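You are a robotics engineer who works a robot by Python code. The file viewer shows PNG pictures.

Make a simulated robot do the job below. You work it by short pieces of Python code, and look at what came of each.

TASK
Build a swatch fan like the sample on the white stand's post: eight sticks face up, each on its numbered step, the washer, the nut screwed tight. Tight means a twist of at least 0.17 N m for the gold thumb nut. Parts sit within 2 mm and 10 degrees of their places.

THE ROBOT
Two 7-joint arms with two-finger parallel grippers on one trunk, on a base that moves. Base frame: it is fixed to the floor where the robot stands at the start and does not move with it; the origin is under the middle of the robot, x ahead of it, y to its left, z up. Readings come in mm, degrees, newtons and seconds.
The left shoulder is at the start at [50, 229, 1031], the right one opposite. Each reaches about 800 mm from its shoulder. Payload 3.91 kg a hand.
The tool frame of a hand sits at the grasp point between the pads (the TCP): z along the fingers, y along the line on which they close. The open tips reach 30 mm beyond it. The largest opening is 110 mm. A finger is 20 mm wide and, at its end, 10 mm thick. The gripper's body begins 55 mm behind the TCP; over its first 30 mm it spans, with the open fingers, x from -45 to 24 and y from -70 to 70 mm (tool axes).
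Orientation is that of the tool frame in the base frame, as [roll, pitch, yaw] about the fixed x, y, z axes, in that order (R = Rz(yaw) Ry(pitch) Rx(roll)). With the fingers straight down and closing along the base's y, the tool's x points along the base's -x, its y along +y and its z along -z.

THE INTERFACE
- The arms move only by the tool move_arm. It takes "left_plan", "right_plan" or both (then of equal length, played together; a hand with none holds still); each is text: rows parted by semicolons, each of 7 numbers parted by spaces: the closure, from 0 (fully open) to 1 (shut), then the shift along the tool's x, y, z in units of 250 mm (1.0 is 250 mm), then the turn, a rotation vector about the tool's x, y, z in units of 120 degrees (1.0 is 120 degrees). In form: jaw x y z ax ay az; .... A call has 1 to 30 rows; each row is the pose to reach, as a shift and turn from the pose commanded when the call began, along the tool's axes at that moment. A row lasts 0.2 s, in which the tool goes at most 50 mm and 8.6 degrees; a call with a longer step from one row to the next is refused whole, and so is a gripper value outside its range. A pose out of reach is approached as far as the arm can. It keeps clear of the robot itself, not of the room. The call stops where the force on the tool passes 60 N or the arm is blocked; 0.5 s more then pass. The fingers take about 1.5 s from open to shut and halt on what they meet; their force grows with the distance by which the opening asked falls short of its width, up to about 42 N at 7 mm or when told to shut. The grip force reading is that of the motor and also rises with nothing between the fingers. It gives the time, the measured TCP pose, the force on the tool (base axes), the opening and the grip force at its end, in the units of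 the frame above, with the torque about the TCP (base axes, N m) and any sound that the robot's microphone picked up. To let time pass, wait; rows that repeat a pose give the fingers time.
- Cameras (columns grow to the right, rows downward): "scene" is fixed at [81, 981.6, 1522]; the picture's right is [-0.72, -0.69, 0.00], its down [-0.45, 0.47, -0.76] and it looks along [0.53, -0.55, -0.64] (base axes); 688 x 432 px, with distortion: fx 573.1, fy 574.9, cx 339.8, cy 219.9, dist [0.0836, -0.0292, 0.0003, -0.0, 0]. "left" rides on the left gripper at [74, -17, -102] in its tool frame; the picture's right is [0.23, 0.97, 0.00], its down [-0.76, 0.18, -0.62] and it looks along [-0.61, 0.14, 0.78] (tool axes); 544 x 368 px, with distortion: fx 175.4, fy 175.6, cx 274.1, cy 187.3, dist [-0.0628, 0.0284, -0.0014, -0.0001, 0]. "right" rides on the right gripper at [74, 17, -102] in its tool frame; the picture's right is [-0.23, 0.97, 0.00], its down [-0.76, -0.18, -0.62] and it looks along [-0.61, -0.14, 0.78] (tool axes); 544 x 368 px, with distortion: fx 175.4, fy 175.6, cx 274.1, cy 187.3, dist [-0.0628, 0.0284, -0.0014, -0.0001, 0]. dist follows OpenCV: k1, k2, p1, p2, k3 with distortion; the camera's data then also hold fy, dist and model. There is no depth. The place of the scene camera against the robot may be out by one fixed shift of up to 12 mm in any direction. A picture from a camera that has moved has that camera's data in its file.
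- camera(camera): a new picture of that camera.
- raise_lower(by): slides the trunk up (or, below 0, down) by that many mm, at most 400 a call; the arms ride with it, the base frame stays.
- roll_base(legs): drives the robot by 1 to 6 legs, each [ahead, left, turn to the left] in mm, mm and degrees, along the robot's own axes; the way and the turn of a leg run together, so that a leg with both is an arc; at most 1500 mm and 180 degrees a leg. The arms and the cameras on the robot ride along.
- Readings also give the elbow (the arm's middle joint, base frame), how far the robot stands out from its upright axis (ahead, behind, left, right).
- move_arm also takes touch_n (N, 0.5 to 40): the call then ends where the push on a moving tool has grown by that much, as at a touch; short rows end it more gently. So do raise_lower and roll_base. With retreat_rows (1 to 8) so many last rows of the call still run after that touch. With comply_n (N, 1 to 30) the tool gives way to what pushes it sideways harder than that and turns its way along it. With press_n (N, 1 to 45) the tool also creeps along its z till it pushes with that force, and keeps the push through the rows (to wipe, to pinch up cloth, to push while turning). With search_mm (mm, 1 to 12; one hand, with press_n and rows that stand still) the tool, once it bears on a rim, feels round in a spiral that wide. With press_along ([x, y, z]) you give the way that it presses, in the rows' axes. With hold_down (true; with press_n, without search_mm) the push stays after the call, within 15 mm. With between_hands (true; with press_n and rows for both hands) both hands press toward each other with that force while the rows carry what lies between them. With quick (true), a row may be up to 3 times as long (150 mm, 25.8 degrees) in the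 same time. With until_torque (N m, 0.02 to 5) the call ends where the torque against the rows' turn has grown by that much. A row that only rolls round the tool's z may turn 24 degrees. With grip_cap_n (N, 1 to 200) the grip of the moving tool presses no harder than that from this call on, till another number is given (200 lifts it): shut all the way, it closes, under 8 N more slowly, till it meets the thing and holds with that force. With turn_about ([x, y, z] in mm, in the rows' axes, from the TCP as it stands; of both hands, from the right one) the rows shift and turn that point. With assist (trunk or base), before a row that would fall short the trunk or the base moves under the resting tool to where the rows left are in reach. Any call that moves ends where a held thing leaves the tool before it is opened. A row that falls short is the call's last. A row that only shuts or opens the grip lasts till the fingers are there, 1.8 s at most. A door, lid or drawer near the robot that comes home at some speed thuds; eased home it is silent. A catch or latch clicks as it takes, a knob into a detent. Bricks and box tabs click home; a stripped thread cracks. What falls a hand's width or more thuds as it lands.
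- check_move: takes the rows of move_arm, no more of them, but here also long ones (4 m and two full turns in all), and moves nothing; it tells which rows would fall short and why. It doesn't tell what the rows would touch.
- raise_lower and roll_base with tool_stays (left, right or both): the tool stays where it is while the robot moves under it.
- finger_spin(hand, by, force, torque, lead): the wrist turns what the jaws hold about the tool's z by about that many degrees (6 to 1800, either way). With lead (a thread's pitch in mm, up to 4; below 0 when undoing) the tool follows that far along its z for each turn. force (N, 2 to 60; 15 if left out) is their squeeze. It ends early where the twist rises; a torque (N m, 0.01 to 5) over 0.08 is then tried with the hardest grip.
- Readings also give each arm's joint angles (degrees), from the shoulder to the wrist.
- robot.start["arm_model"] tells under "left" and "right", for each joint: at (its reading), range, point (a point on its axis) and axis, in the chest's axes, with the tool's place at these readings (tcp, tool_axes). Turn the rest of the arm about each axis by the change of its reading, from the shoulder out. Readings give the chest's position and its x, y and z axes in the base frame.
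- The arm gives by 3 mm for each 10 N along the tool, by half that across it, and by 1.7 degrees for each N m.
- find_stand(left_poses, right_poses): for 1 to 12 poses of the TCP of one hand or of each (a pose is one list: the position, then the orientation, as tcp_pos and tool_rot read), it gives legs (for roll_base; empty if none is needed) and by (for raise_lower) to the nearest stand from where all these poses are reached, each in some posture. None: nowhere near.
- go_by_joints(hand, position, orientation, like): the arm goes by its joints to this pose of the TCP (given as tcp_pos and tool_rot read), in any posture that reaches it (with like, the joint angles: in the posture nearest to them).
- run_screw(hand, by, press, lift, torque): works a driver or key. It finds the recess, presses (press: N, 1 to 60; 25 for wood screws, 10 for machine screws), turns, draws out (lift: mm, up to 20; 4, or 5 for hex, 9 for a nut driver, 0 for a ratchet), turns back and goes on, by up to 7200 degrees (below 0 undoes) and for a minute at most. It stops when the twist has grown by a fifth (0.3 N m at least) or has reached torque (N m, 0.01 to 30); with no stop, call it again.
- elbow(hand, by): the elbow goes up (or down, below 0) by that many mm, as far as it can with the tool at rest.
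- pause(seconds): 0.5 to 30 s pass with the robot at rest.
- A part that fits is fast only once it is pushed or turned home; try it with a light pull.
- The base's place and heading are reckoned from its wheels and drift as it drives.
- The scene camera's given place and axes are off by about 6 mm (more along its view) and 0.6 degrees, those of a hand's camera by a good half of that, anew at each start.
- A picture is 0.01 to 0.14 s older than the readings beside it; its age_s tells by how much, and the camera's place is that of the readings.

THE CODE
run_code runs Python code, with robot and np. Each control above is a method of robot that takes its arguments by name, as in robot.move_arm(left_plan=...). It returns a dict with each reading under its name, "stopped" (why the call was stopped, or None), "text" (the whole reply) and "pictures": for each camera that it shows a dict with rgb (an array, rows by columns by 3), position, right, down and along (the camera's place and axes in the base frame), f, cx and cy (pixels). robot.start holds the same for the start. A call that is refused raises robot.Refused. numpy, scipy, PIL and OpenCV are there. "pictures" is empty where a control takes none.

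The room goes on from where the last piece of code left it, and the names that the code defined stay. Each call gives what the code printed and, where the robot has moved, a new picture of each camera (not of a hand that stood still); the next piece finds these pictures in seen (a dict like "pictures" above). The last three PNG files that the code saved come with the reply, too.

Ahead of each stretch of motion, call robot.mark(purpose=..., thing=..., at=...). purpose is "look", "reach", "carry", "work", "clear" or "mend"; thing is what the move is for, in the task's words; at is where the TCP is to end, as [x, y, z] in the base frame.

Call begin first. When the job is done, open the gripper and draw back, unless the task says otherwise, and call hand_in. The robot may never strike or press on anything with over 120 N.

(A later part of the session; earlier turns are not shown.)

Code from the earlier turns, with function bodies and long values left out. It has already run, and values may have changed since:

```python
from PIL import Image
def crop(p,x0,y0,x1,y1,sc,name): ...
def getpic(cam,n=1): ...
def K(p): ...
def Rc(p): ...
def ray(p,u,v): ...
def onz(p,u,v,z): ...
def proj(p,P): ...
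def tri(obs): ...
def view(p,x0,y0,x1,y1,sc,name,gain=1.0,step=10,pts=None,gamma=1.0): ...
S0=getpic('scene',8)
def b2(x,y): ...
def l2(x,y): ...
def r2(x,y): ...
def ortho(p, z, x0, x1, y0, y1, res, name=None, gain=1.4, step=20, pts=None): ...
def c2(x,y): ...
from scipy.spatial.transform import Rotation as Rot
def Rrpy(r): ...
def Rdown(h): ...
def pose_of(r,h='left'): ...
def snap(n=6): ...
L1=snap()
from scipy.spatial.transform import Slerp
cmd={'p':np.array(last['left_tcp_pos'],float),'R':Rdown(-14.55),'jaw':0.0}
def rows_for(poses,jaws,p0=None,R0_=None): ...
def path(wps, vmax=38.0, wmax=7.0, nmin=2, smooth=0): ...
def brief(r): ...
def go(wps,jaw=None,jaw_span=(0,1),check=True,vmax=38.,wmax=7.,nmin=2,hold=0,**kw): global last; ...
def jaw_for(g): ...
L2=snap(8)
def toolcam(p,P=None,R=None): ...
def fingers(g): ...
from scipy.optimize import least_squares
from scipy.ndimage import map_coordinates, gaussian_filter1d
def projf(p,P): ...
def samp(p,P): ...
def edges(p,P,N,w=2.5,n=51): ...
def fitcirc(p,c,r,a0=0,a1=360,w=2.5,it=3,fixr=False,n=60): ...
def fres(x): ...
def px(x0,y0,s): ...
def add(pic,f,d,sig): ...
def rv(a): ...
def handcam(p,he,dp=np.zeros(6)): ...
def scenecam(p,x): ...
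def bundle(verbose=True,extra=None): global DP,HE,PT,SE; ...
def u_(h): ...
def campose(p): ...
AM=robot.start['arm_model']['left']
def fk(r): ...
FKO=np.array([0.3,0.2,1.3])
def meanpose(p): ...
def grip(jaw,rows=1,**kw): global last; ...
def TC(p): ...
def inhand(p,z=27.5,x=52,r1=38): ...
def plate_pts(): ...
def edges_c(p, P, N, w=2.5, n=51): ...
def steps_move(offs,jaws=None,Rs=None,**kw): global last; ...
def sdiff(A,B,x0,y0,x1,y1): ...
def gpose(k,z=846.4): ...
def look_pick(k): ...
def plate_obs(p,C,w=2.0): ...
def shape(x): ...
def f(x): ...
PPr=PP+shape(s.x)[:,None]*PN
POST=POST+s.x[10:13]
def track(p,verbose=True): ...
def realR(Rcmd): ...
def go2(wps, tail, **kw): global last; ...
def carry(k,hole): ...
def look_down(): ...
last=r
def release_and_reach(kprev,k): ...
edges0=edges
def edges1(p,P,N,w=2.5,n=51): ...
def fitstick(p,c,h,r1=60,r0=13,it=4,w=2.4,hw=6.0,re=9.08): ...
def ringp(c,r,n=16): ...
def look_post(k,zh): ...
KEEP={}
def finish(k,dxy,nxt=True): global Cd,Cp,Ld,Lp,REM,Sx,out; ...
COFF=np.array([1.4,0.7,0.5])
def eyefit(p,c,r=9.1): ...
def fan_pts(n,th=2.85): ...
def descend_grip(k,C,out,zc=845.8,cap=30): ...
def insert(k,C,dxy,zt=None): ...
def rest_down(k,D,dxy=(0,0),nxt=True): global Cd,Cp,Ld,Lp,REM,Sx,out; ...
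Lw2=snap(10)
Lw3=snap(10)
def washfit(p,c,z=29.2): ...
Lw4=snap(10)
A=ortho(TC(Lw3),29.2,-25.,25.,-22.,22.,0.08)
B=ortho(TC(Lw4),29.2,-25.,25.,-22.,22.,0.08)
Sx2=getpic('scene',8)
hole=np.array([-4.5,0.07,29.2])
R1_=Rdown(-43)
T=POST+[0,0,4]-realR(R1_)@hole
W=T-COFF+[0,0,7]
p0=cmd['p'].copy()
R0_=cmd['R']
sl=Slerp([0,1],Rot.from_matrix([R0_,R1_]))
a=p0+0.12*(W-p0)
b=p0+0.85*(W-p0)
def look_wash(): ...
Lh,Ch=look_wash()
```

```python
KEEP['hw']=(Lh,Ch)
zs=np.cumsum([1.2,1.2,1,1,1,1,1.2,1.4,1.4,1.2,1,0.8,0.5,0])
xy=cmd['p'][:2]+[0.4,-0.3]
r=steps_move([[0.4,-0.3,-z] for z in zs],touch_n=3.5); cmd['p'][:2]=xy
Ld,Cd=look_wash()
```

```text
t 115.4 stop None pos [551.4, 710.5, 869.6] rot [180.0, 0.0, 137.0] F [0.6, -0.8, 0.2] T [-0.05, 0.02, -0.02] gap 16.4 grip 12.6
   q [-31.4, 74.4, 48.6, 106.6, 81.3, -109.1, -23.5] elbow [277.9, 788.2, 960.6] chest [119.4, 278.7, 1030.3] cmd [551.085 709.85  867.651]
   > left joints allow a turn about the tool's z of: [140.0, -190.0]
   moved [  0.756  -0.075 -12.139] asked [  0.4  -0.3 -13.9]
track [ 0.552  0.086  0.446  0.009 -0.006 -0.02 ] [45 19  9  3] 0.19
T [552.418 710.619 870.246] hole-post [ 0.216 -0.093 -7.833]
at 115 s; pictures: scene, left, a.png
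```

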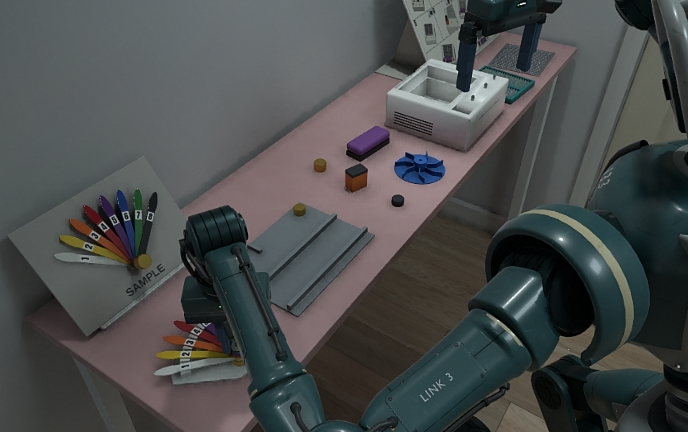

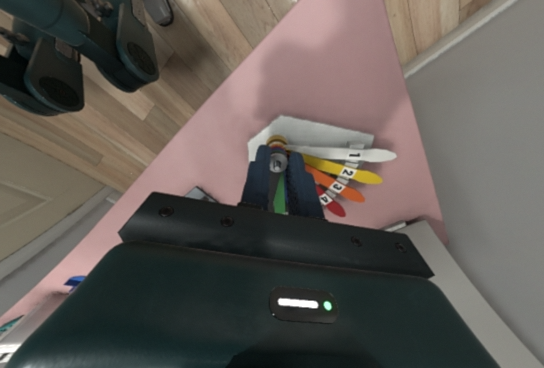

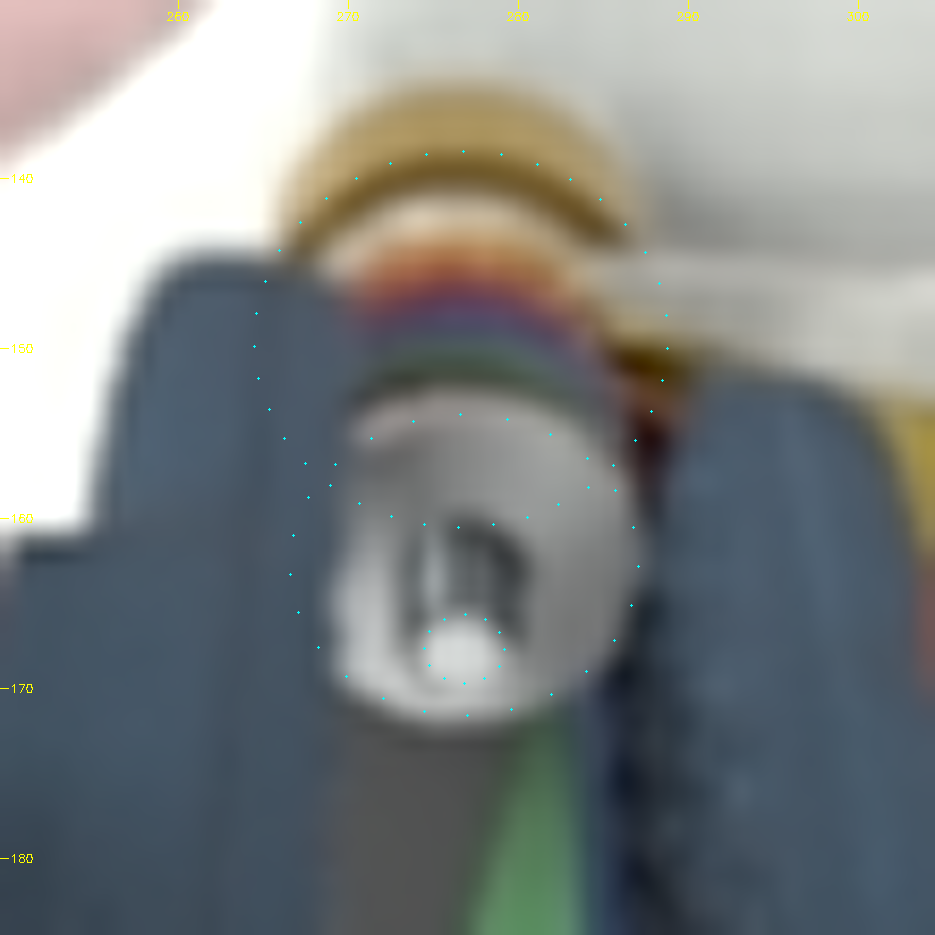

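```python
KEEP['dw']=(Ld,Cd)
cams=[scenecam(S0,SE),handcam(L1,HE,DP['L1']),handcam(L2,HE,DP['L2']),KEEP['p5'][1],KEEP['h6'][1],KEEP['d6'][1]]
X,e=tri([(cams[0],299.1,209.3),(cams[1],210.2,177.3),(cams[3],87,192),(cams[4],92.5,220)]); print(X,e)
def nutviews(cams,c,r,z0,z1,name='a.png'):
    ims=[]
    for C in cams:
        uv=projf(C,np.r_[c,(z0+z1)/2]); u,v=int(uv[0]),int(uv[1])
        view(C,u-22,v-22,u+22,v+22,10,'t.png',1.7,10,np.r_[projf(C,ringp(np.r_[c,z0],r,24)),projf(C,ringp(np.r_[c,z1],r,24))]); ims.append(np.array(Image.open('t.png')))
    Image.fromarray(np.vstack([np.hstack(ims[:3]),np.hstack(ims[3:])])).save(name)
nutviews(cams,X[:2],10,804.7,2*X[2]-804.7)
```

```text
[742.761 407.487 811.082] [np.float64(0.41977003709465677), np.float64(0.47050283528686077), np.float64(0.5366416622426183), np.float64(0.6414445236913943)]
at 115 s; pictures: t.png, a.png
```

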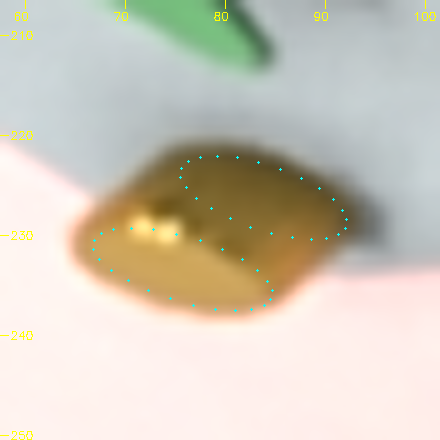

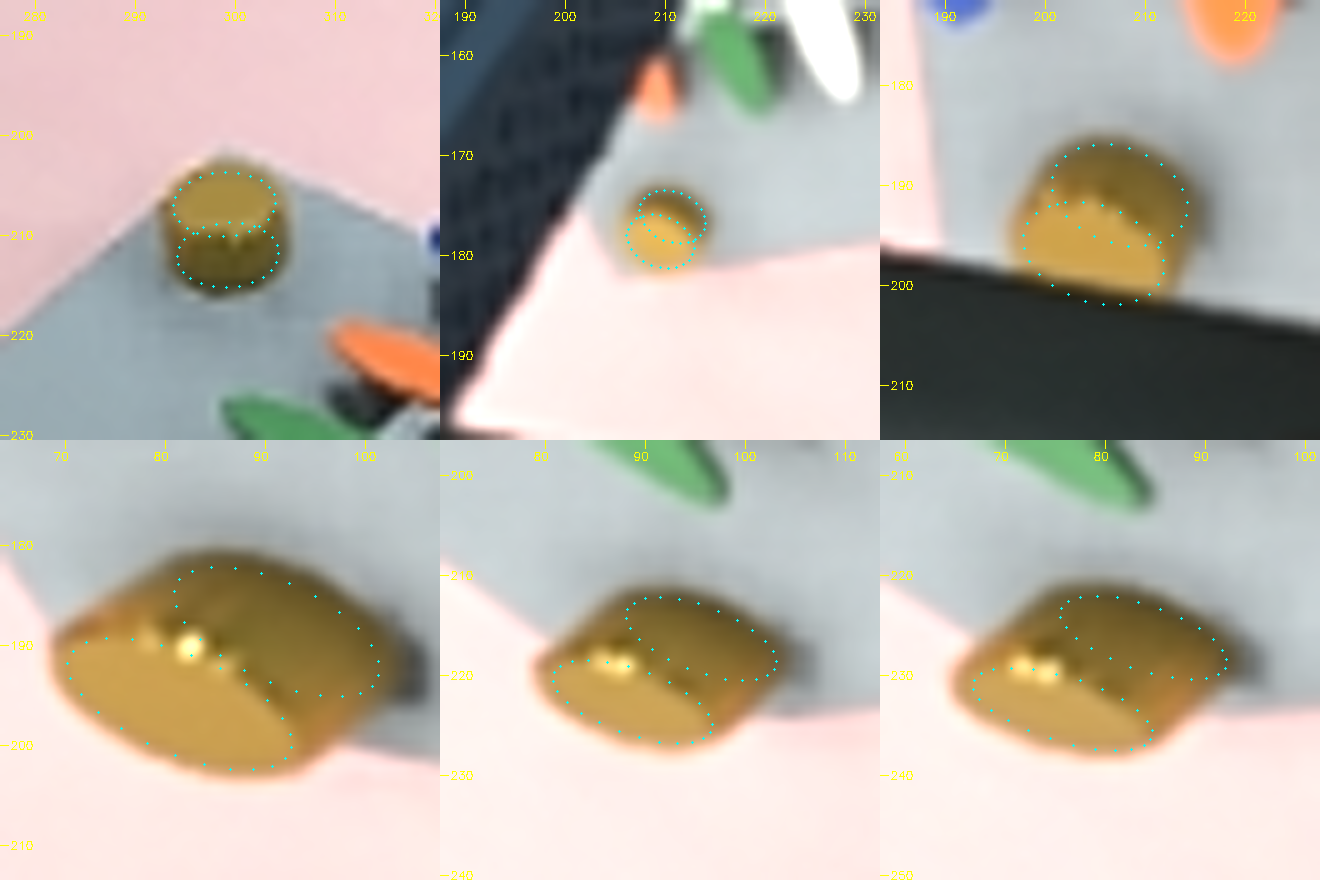

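```python
robot.mark(purpose='clear',thing='washer',at=(cmd['p']+[0,0,24]).tolist())
grip(jaw_for(24))
NU=np.array([742.8,407.4,804.7])
robot.mark(purpose='reach',thing='gold thumb nut',at=[742.8,407.4,838.7])
p0=cmd['p'].copy(); R0_=cmd['R']; R1_=Rdown(5); sl=Slerp([0,1],Rot.from_matrix([R0_,R1_]))
Hh=np.r_[NU[:2]-[1.2,0.6],860.]
a=p0+0.1*(Hh-p0); a[2]=900; b=p0+0.88*(Hh-p0); b[2]=890
r=go2([(p0+[0,0,24],R0_),(a,sl(0.08).as_matrix()),(b,sl(0.94).as_matrix()),(Hh,R1_)],[[0,0,-5],[0,0,-8],[0,0,-10],[0,0,-10]],jaw=jaw_for(35),jaw_span=(0.25,0.26))
Ln=snap(10); Cn=handcam(Ln,HE); print(Cn['T'])
view(Ln,245,125,315,195,13,'a.png',1.6,10,np.r_[projf(Cn,ringp(NU,11.5,24)),projf(Cn,ringp(NU+[0,0,13],11.5,24))],0.8)
Sx=getpic('scene',10); view(Sx,145,275,275,390,9,'c.png',1.7,10); S_w=Sx
```

```text
t 116.0 stop None pos [551.4, 710.5, 869.6] rot [180.0, 0.0, 137.0] F [0.2, 0.1, -0.4] T [-0.02, 0.0, 0.0] gap 24.2 grip 0.1
   q [-31.4, 74.4, 48.6, 106.6, 81.3, -109.1, -23.5] elbow [277.9, 788.2, 960.6] chest [119.4, 278.7, 1030.3] cmd [551.085 709.85  867.651]
   > left_mean force: [0.14, 0.13, -0.35]
   > right_mean force: [0.01, 0.36, -0.14]
   > left joints allow a turn about the tool's z of: [140.0, -190.0]
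every row is in reach
t 119.5 stop None pos [740.8, 407.6, 852.3] rot [179.8, -0.2, -175.1] F [0.1, -0.9, 0.0] T [0.0, -0.03, 0.0] gap 35.2 grip 0.0
   q [-66.6, 147.0, 47.9, 69.9, 119.6, -72.0, 44.1] elbow [507.3, 577.2, 1125.7] chest [119.2, 279.3, 1031.3] cmd [741.6 406.8 850. ]
   > left joints allow a turn about the tool's z of: [210.0, -120.0]
[741.038 407.972 851.92 ]
at 120 s; pictures: scene, left, a.png, c.png
```

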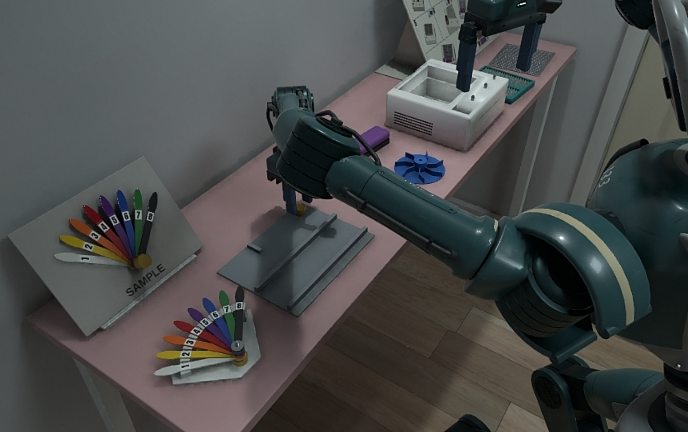

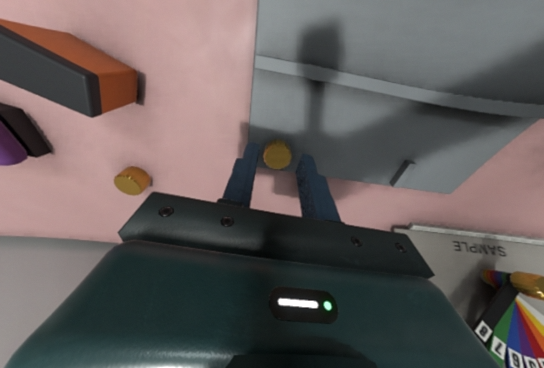

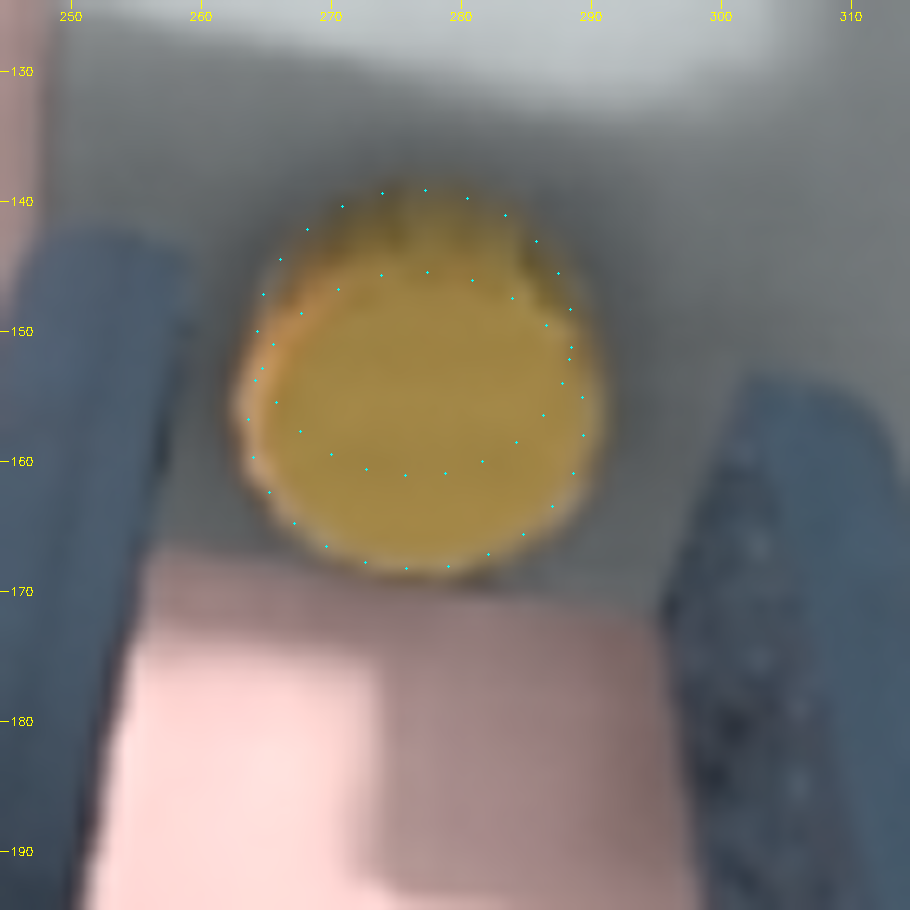

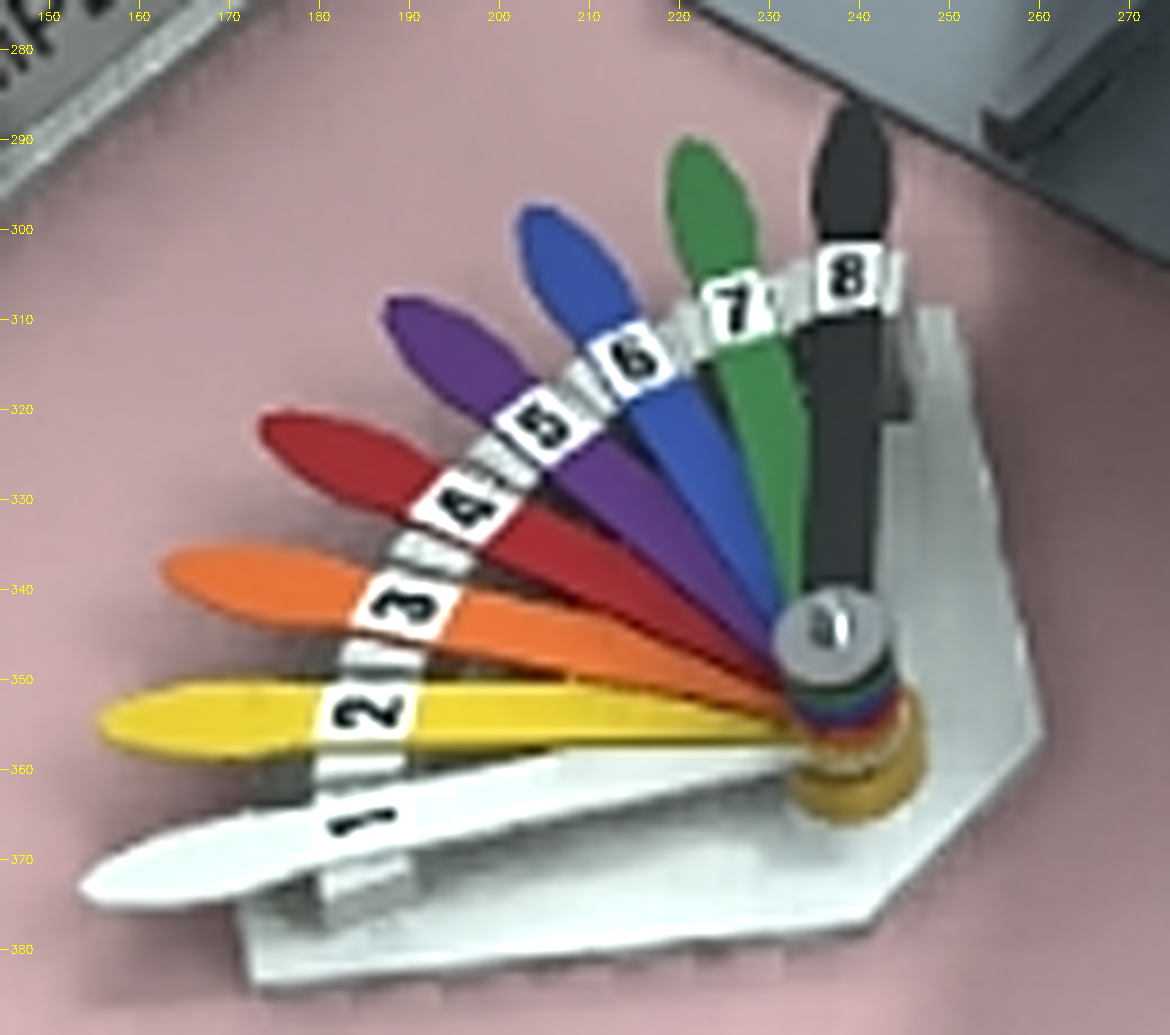

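```python
r=go([(cmd['p']+[1.5,-0.4,-12.3],cmd['R'])],vmax=6,hold=1)
Ln2=snap(8); Cn2=handcam(Ln2,HE); print(Cn2['T'])
zb=Cn2['T'][2]-804.7
def nutfit(p,c,zb,Hn=13.0,ch=0.0):
    # silhouette of the nut in the tool frame: near bottom rim and far top rim
    T=TC(p); c=np.array(c,float); r=12.
    for i in range(3):
        a1=np.radians(np.linspace(-55,50,36)); a2=np.radians(np.linspace(125,220,36))
        N1=np.stack([np.cos(a1),np.sin(a1),0*a1],-1); N2=np.stack([np.cos(a2),np.sin(a2),0*a2],-1)
        def ed(P,N):
            t=np.linspace(-3,3,61); cc=samp(T,P[:,None]+t[None,:,None]*N[:,None]); y=cc[...,0]+0.3*cc[...,1]-1.3*cc[...,2]
            g=-gaussian_filter1d(y,3,axis=1,order=1,mode='nearest'); return P+t[g.argmax(1)][:,None]*N
        E1=ed(np.r_[c,zb-ch]+r*N1,N1); E2=ed(np.r_[c,zb-Hn+ch]+r*N2,N2); E=np.r_[E1,E2]
        s=least_squares(lambda x:np.hypot(E[:,0]-x[0],E[:,1]-x[1])-x[2],[*c,r],loss='soft_l1',f_scale=0.2); c=s.x[:2]; r=s.x[2]
    return c,r,np.std(s.fun)
o=nutfit(Ln2,[0,0],zb); print(zb,o)
view(Ln2,245,125,315,195,13,'a.png',1.6,10,np.r_[projf(TC(Ln2),ringp([0,0,zb],12,24)),projf(TC(Ln2),ringp([0,0,zb-13],12,24))],0.8)
if abs(o[0][0])<1.0 and abs(o[0][1])<2:
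    grip(1.0,grip_cap_n=22)
    Ln3=snap(10); print(nutfit(Ln3,o[0],zb))
    view(Ln3,245,125,315,195,13,'b.png',1.6,10,np.r_[projf(TC(Ln2),ringp([0,0,zb],12,24)),projf(TC(Ln2),ringp([0,0,zb-13],12,24))],0.8)
```

```text
check: left hand would fall short: row 2, 3, 4, 5 (row 2: joint 1, 2 at its end (1 is at the shoulder); short by 5.0 mm and 0.0 degrees; another posture of the arm reaches the last pose; with assist the robot looks for a place from which the rows are in reach)
t 120.1 stop None pos [740.9, 409.1, 848.1] rot [-179.7, 0.1, -175.1] F [0.0, 0.8, 0.7] T [0.04, -0.03, 0.0] gap 35.2 grip 0.1
   q [-66.7, 146.5, 47.8, 70.5, 119.3, -71.1, 44.2] elbow [506.1, 581.6, 1123.4] chest [119.2, 279.4, 1031.3] cmd [743.1 406.4 837.7]
   > left hand out of reach, approached as far as the arm can: row 2 (row 2: joint 1, 2 at its end (1 is at the shoulder); short by 5.0 mm and 0.0 degrees)
   > left joints allow a turn about the tool's z of: [210.0, -120.0]
[741.196 409.366 848.18 ]
43.48005417417312 (array([-0.938, -1.807]), np.float64(11.492790376057117), np.float64(0.5352898743940305))
t 121.2 stop None pos [740.4, 408.6, 848.0] rot [-179.7, 0.2, -175.1] F [0.0, -0.3, -0.1] T [0.01, 0.04, 0.01] gap 22.8 grip 20.4
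   q [-66.6, 146.5, 47.8, 70.7, 119.3, -71.1, 44.3] elbow [506.1, 581.6, 1123.4] chest [119.2, 279.3, 1031.3] cmd [743.1 406.4 837.7]
   > left_mean force: [-0.08, -0.09, 0.09]
   > right_mean force: [0.04, -0.09, 0.06]
   > left joints allow a turn about the tool's z of: [210.0, -120.0]
(array([-1.697,  0.175]), np.float64(11.55118584545336), np.float64(0.28508456344641286))
at 121 s; pictures: scene, left, a.png, b.png
```

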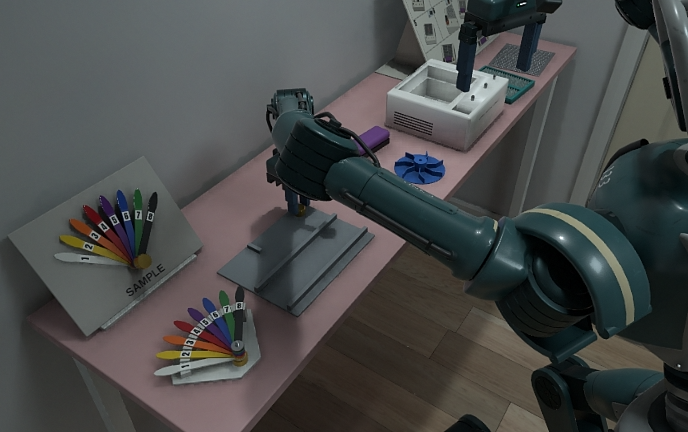

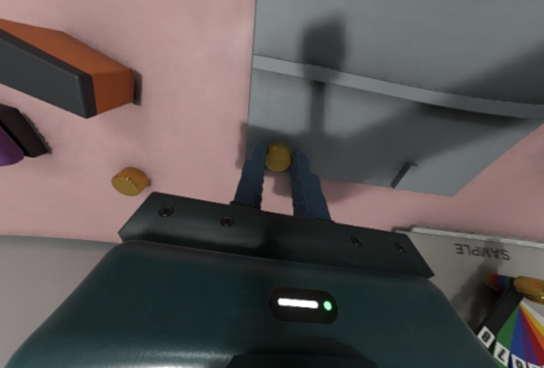

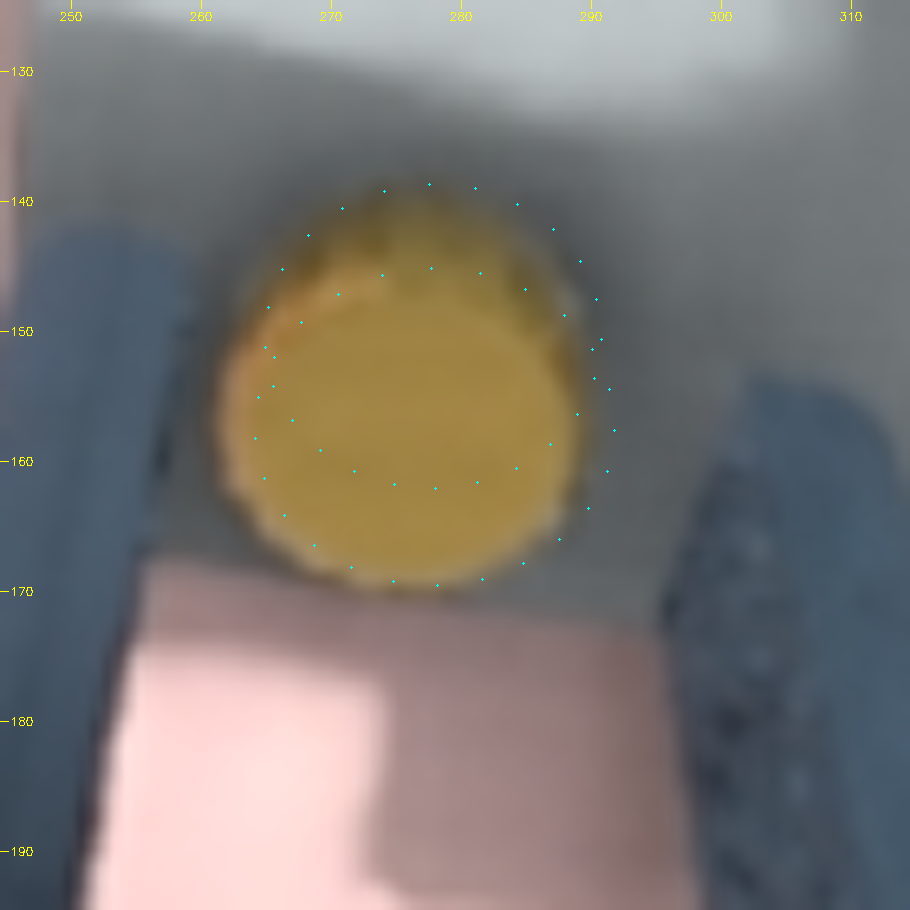

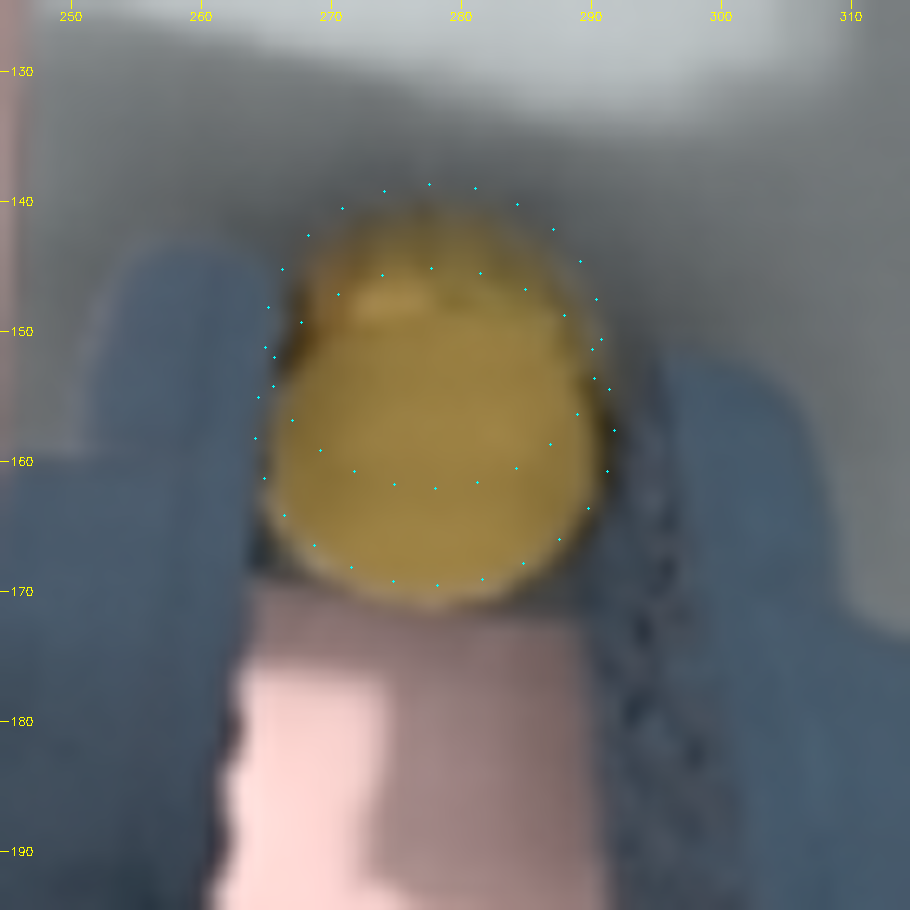

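```python
def fkq(q):
    q=np.array(q)-np.array(AM['at']); p=np.array(AM['tcp'],float); R=np.array(AM['tool_axes']).T; e=np.array(AM['point'][3],float)
    for i in range(6,-1,-1):
        a=np.array(AM['axis'][i]);a/=np.linalg.norm(a); M=rv(a*q[i]); o=np.array(AM['point'][i]); p=o+M@(p-o); R=M@R
        if i<3: e=o+M@(e-o)
    Rb=rv([0,0,-14.53]); c=np.array([119.5,279,1030])+FKO; return c+Rb@p,Rb@R,c+Rb@e
def ik(p,R,ez,dz,q0):
    def f(q):
        a,b,e=fkq(q); return np.r_[a+[0,0,dz]-p,300*Rot.from_matrix(R.T@b).as_rotvec(),0.2*(e[2]+dz-ez)]
    return least_squares(f,q0).x
q0=last['left_joint angles']
for dz in (0,-10,-30):
    for de in (0,-30,-60):
        print(dz,de,np.round(ik([742.8,407.5,838.7],Rdown(5),1123+dz+de,dz,q0),1))
print(robot.check_move(left_plan='0.68 0 0 0 0 0 0')['text'])
print(robot.check_move(left_plan='0.68 -0.007 0 0 0 0 0')['text'])
print(robot.check_move(left_plan='0.68 -0.007 0 0.04 0 0 0')['text'])
```

```text
0 0 [-67.2 147.7  46.1  69.7 120.6 -69.8  43.9]
0 -30 [-74.1 143.5  60.4  69.7 109.4 -76.4  47.1]
0 -60 [-81.6 141.   74.5  69.7  99.7 -82.8  48.8]
-10 0 [-67.2 146.9  48.5  69.7 119.1 -71.8  44.4]
-10 -30 [-74.2 143.   62.7  69.7 108.3 -78.4  47.3]
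-10 -60 [-81.7 140.8  76.8  69.7  98.8 -84.8  48.9]
-30 0 [-67.2 145.6  53.   69.4 116.5 -75.9  45.1]
-30 -30 [-74.3 142.3  67.2  69.4 106.3 -82.4  47.7]
-30 -60 [-82.1 140.6  81.3  69.4  97.  -88.7  49. ]
every row is in reach
every row is in reach
left hand would fall short: row 1 (row 1: joint 1, 2 at its end (1 is at the shoulder); short by 7.0 mm and 0.0 degrees; another posture of the arm reaches the last pose; with assist the robot looks for a place from which the rows are in reach)
at 121 s; pictures: scene
```

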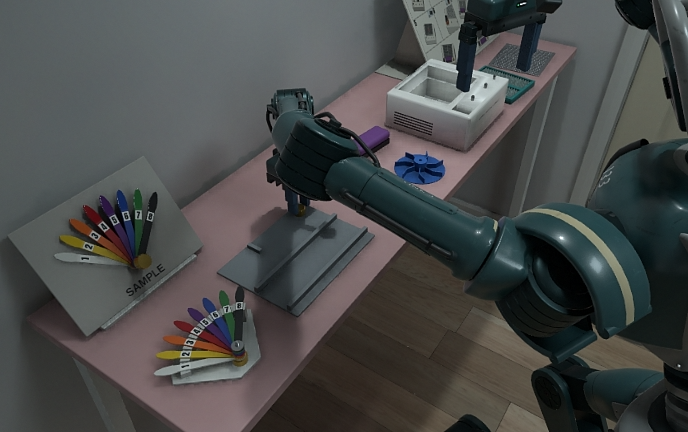

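```python
robot.mark(purpose='mend',thing='gold thumb nut',at=[742.8,409,839])
cmd['p']=np.array([740.3,408.6,847.2]); cmd['R']=Rdown(5)
j=jaw_for(32)
r=steps_move([[0,0,0],[1.7,0.3,0]],jaws=[j,j])
r=robot.raise_lower(by=-9); last=r; brief(r); print(r['trunk travel left (down, up)'])
TRZ=-9.0; cmd['p'][2]+=TRZ
def snap(n=6):
    p=getpic('left',n); p['tcp'],p['R']=pose_of(last); p['gap']=last['left_finger_gap']; p['q']=last['left_joint angles']; p['dz']=TRZ; return p
Ln4=snap(10); Cn4=handcam(Ln4,HE); print(Cn4['T'],fk(last)[0]+FKO); zb=Cn4['T'][2]-804.7
for Hn in(13,14,15): print(Hn,nutfit(Ln4,[0,0],zb,Hn))
view(Ln4,245,125,315,195,13,'a.png',1.6,10,np.r_[projf(TC(Ln2),ringp([0,0,zb],12,24)),projf(TC(Ln2),ringp([0,0,zb-13],12,24))],0.8)
```

```text
t 122.2 stop None pos [741.9, 410.0, 848.3] rot [-179.7, 0.1, -175.1] F [-0.5, -0.1, -0.1] T [-0.01, 0.02, 0.02] gap 32.1 grip 0.1
   q [-66.8, 146.5, 47.9, 70.2, 119.4, -71.2, 43.9] elbow [506.1, 581.6, 1123.4] chest [119.2, 279.3, 1031.3] cmd [742.  408.9 847.2]
   > left joints allow a turn about the tool's z of: [210.0, -120.0]
   moved [ 1.55   1.009 -0.114] asked [1.7 0.3 0. ]
t 123.0 stop None pos [742.4, 409.7, 839.9] rot [-179.7, 0.2, -175.1] F [-0.5, 0.0, -0.3] T [0.04, -0.01, 0.03] gap 32.1 grip 0.2
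   q [-66.6, 146.7, 47.6, 70.1, 119.7, -71.1, 43.8] elbow [506.9, 577.3, 1113.0] chest [119.4, 279.2, 1021.5] cmd [742.  408.9 847.2]
[-242.0, 261.0]
[742.766 409.52  840.154] [742.838 409.486 849.077]
13 (array([-0.193, -0.426]), np.float64(11.632500761958514), np.float64(0.3118493648158568))
14 (array([ 0.164, -0.508]), np.float64(11.309584031884695), np.float64(0.278165098458986))
15 (array([ 0.518, -0.561]), np.float64(10.993201338117638), np.float64(0.24165850508023665))
at 123 s; pictures: scene, right, left, a.png
```

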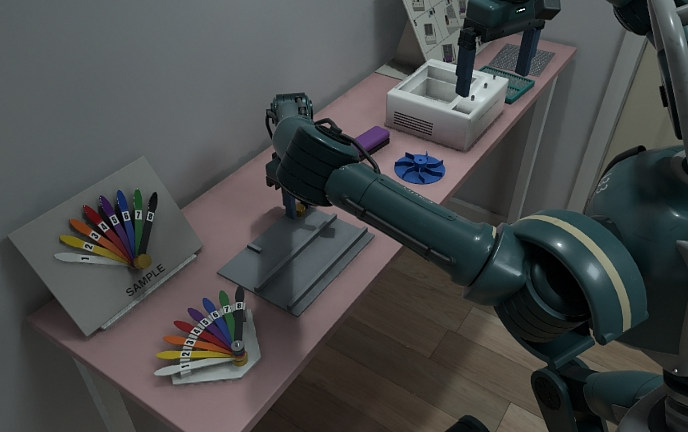

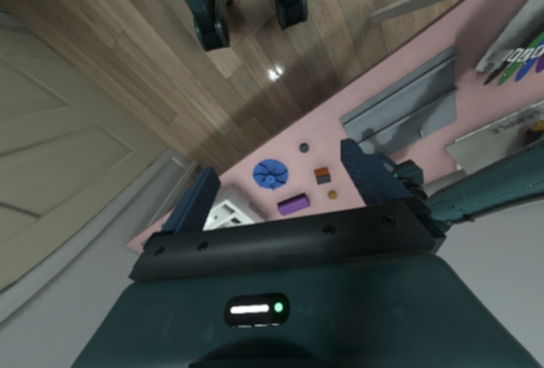

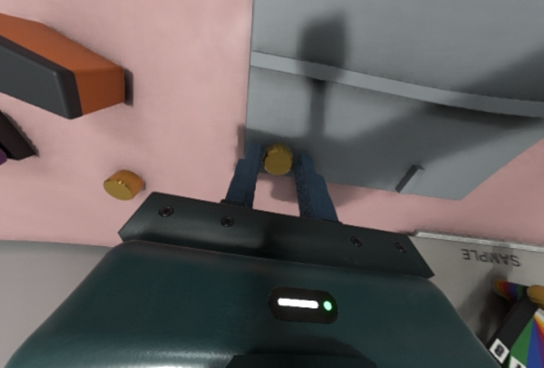

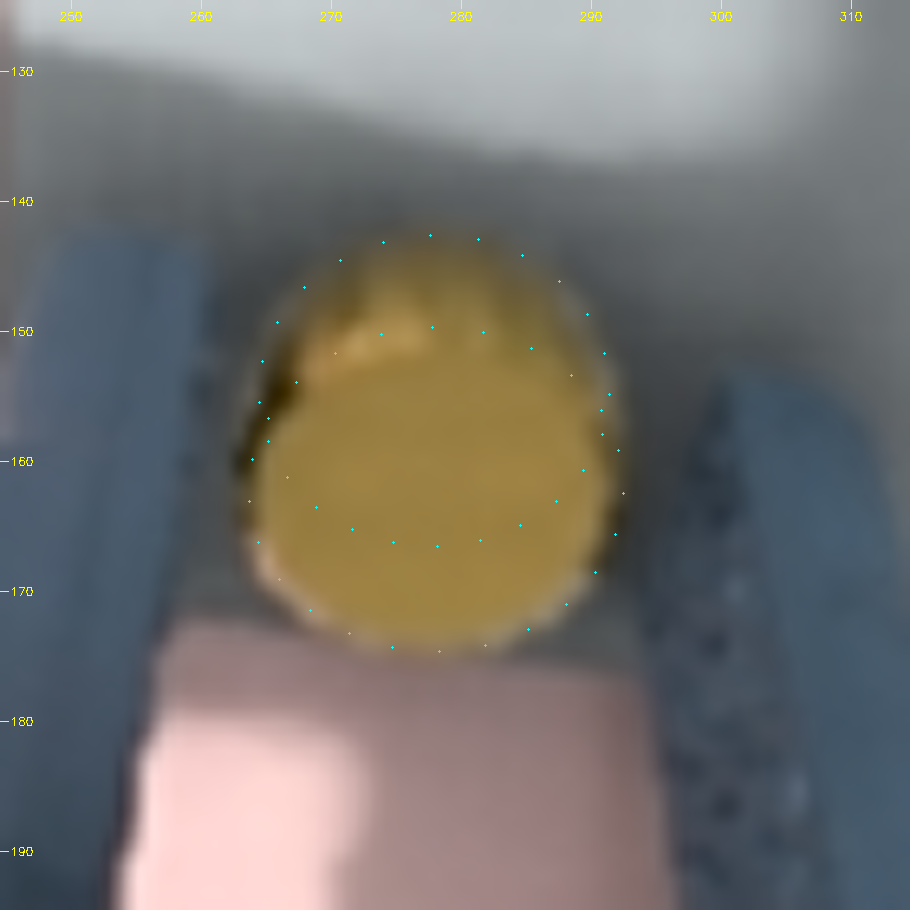

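```python
robot.mark(purpose='reach',thing='gold thumb nut',at=[742.8,409.5,840])
grip(1.0,grip_cap_n=22)
Ln5=snap(10); o=nutfit(Ln5,[0,0],zb,14); print(o)
view(Ln5,245,125,315,195,13,'b.png',1.6,10,np.r_[projf(TC(Ln2),ringp([0,0,zb],12,24)),projf(TC(Ln2),ringp([0,0,zb-13],12,24))],0.8)
def look_nut():
    p=snap(10); C=track(p); o=nutfit(p,hole[:2],zb,14); print(o,'T',C['T'],'nut-post',C['T']+C['TR']@hole-POST,'tilt',np.degrees(C['TR'][:2,2]))
    view(p,245,120,315,190,13,'a.png',1.5,10,np.r_[projf(C,ringp(POST,2,12)),projf(TC(p),ringp(hole,12,24)),projf(TC(p),ringp(hole-[0,0,13],12,24)),projf(C,ringp(np.r_[POST[:2],840.6],9,24))],0.8)
    return p,C
if np.hypot(*o[0])<1.2:
    hole=np.r_[o[0][0],0.05,zb]; R1_=Rdown(9); T=POST+[0,0,3.5]-realR(R1_)@hole; print(T)
    robot.mark(purpose='carry',thing='gold thumb nut',at=[T[0],T[1],882])
    W=T-COFF+[0,0,7]; p0=cmd['p'].copy(); R0_=cmd['R']; sl=Slerp([0,1],Rot.from_matrix([R0_,R1_]))
    a=p0+0.12*(W-p0); a[2]=890; b=p0+0.88*(W-p0); b[2]=902
    r=go2([(p0+[-1,3,20],R0_),(a,sl(0.08).as_matrix()),(b,sl(0.92).as_matrix()),(W,R1_)],[[0,0,-3.5],[0,0,-5.5],[0,0,-7],[0,0,-7]],vmax=32)
    Lh,Ch=look_nut()
```

```text
t 123.9 stop None pos [742.5, 409.7, 839.7] rot [-179.7, 0.2, -175.1] F [0.0, -0.3, 0.4] T [0.02, -0.01, 0.0] gap 23.9 grip 20.1
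   q [-66.6, 146.6, 47.6, 70.1, 119.7, -71.1, 43.8] elbow [506.9, 577.3, 1113.0] chest [119.6, 279.2, 1021.5] cmd [742.  408.9 838.2]
   > left_mean force: [0.03, 0.25, 0.09]
   > right_mean force: [0.08, 0.01, 0.1]
   > left joints allow a turn about the tool's z of: [210.0, -120.0]
(array([0.053, 0.087]), np.float64(11.353147568299532), np.float64(0.2590410570024501))
[555.404 707.659 887.831]
every row is in reach
t 127.5 stop None pos [554.1, 706.8, 886.9] rot [-179.7, 0.0, -171.0] F [-0.2, 0.2, -0.8] T [-0.02, -0.03, -0.01] gap 23.9 grip 19.7
   q [-30.0, 76.9, 50.4, 106.1, 84.2, -111.7, 29.7] elbow [286.3, 787.7, 968.4] chest [119.8, 279.8, 1020.8] cmd [554.004 706.959 887.331]
   > left joints allow a turn about the tool's z of: [200.0, -140.0]
track [ 0.53   0.05  -0.336  0.008 -0.007  0.009] [45 19 45  5] 0.19
(array([-2.06 ,  1.518]), np.float64(13.907487849417647), np.float64(1.6625452263338636)) T [554.699 706.761 886.782] nut-post [-0.827 -1.056  2.451] tilt [ 0.128 -0.225]
at 128 s; pictures: scene, left, b.png, a.png
```

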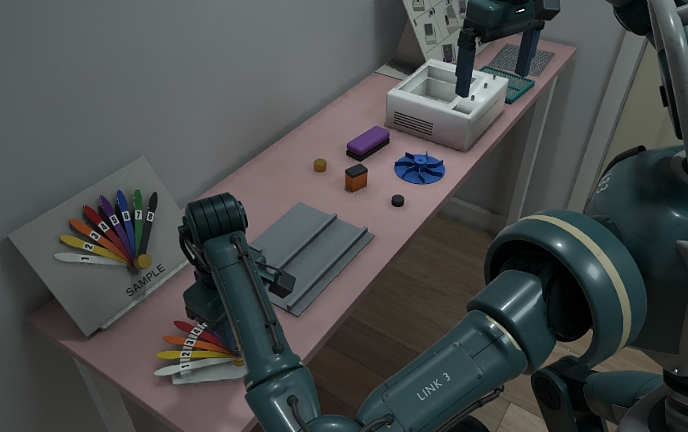

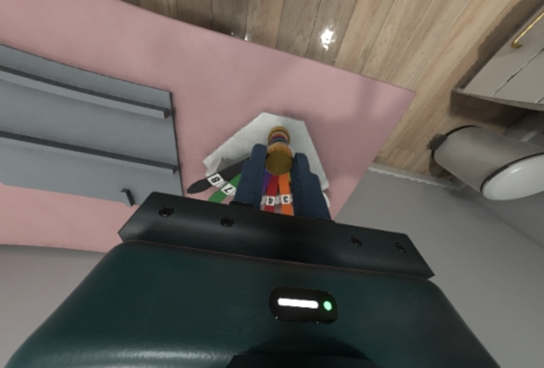

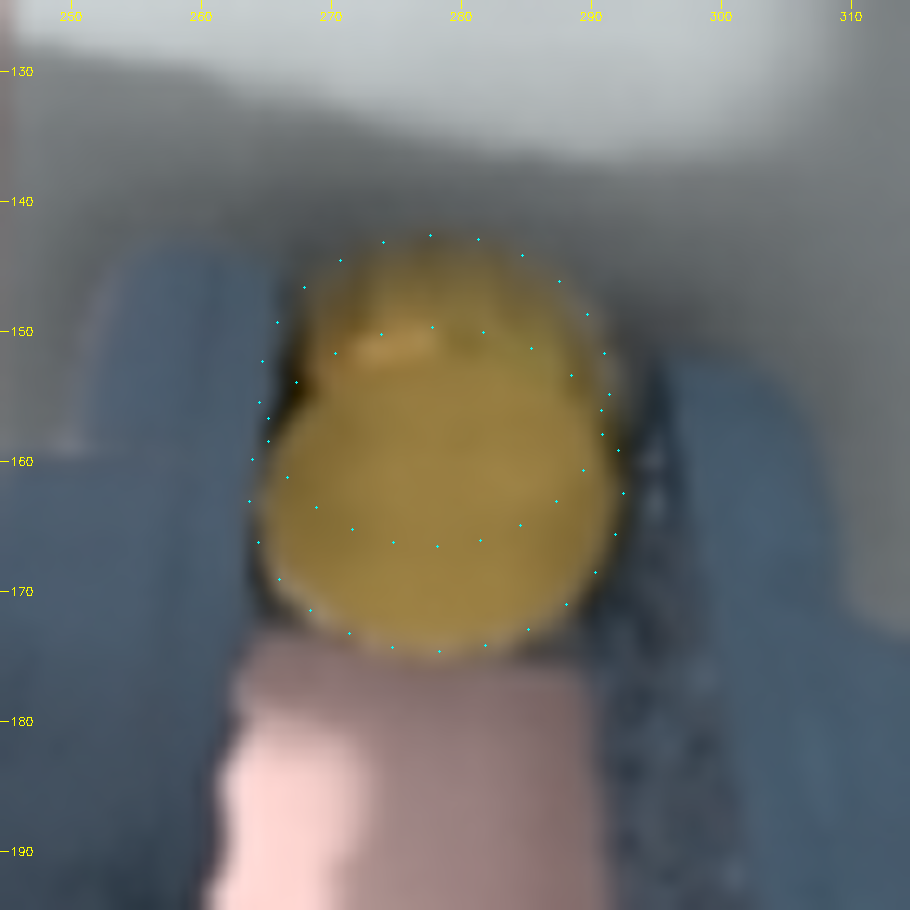

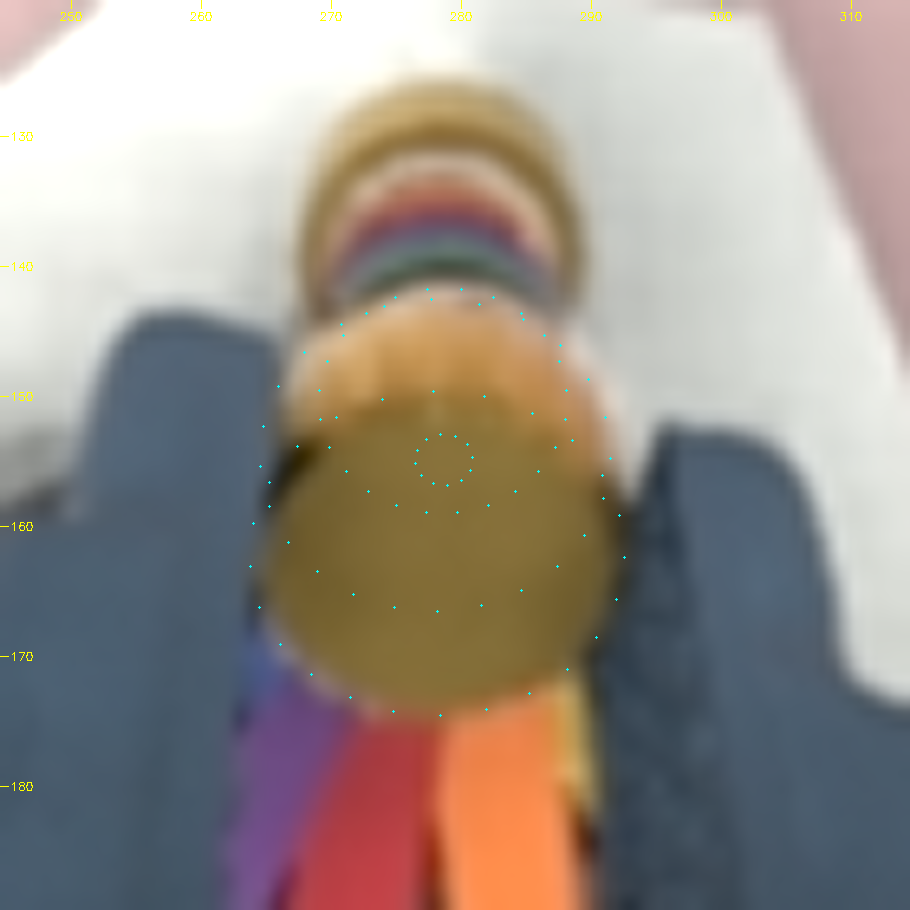

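```python
KEEP['hn']=(Lh,Ch)
r=steps_move([[0.85,1.0,-0.5],[0.85,1.0,-1.2],[0.85,1.0,-1.2]])
Lh,Ch=look_nut(); e=Ch['T']+Ch['TR']@hole-POST
if np.hypot(*e[:2])<0.8:
    d=-0.7*e[:2]; xy=cmd['p'][:2]+d
    r=steps_move([[d[0],d[1],-z] for z in np.arange(0.7,10,0.7)],touch_n=3.5); cmd['p'][:2]=xy
    Ld,Cd=look_nut()
```

```text
t 128.3 stop None pos [555.1, 708.6, 885.4] rot [-179.7, 0.0, -171.0] F [0.6, 0.5, -0.8] T [0.01, 0.01, 0.0] gap 23.9 grip 19.7
   q [-30.0, 76.8, 50.3, 105.8, 84.0, -111.5, 29.4] elbow [286.3, 787.7, 968.4] chest [119.8, 279.8, 1021.0] cmd [554.854 707.959 886.131]
   > left joints allow a turn about the tool's z of: [200.0, -140.0]
   moved [ 0.737  1.519 -1.145] asked [ 0.85  1.   -1.2 ]
track [ 0.455  0.655 -0.401  0.011 -0.006  0.071] [45 19 45  5] 0.2
(array([-2.485,  1.161]), np.float64(14.109625324989212), np.float64(1.478140447616912)) T [555.412 708.474 885.771] nut-post [-0.085  0.611  1.44 ] tilt [ 0.174 -0.298]
t 130.2 stop stopped in row 7 (left hand): the force on the tool changed by as much as was asked; the commanded pose now lies on the row's line, as far along as the tool got pos [554.1, 708.2, 884.1] rot [-179.7, 0.1, -171.0] F [1.2, 0.0, -0.1] T [-0.02, -0.08, -0.01] gap 23.9 grip 19.4
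   q [-30.0, 76.5, 50.1, 106.0, 83.7, -111.4, 29.4] elbow [286.9, 788.8, 967.3] chest [119.8, 279.8, 1020.9] cmd [554.256 708.024 883.908]
   > left joints allow a turn about the tool's z of: [200.0, -140.0]
   > stopped in row 7 (left hand): the force on the tool changed by as much as was asked; the commanded pose now lies on the row's line, as far along as the tool got
   moved [-0.597  0.065 -2.223] asked [ 0.06  -0.428 -9.8  ]
track [ 0.82   0.18   0.077  0.009 -0.007  0.034] [45 19 45  4] 0.19
(array([-2.985,  2.052]), np.float64(14.844139912719372), np.float64(1.6179826800566657)) T [555.232 707.962 883.699] nut-post [-0.287  0.114 -0.632] tilt [ 0.138 -0.274]
at 130 s; pictures: scene, left, a.png
```

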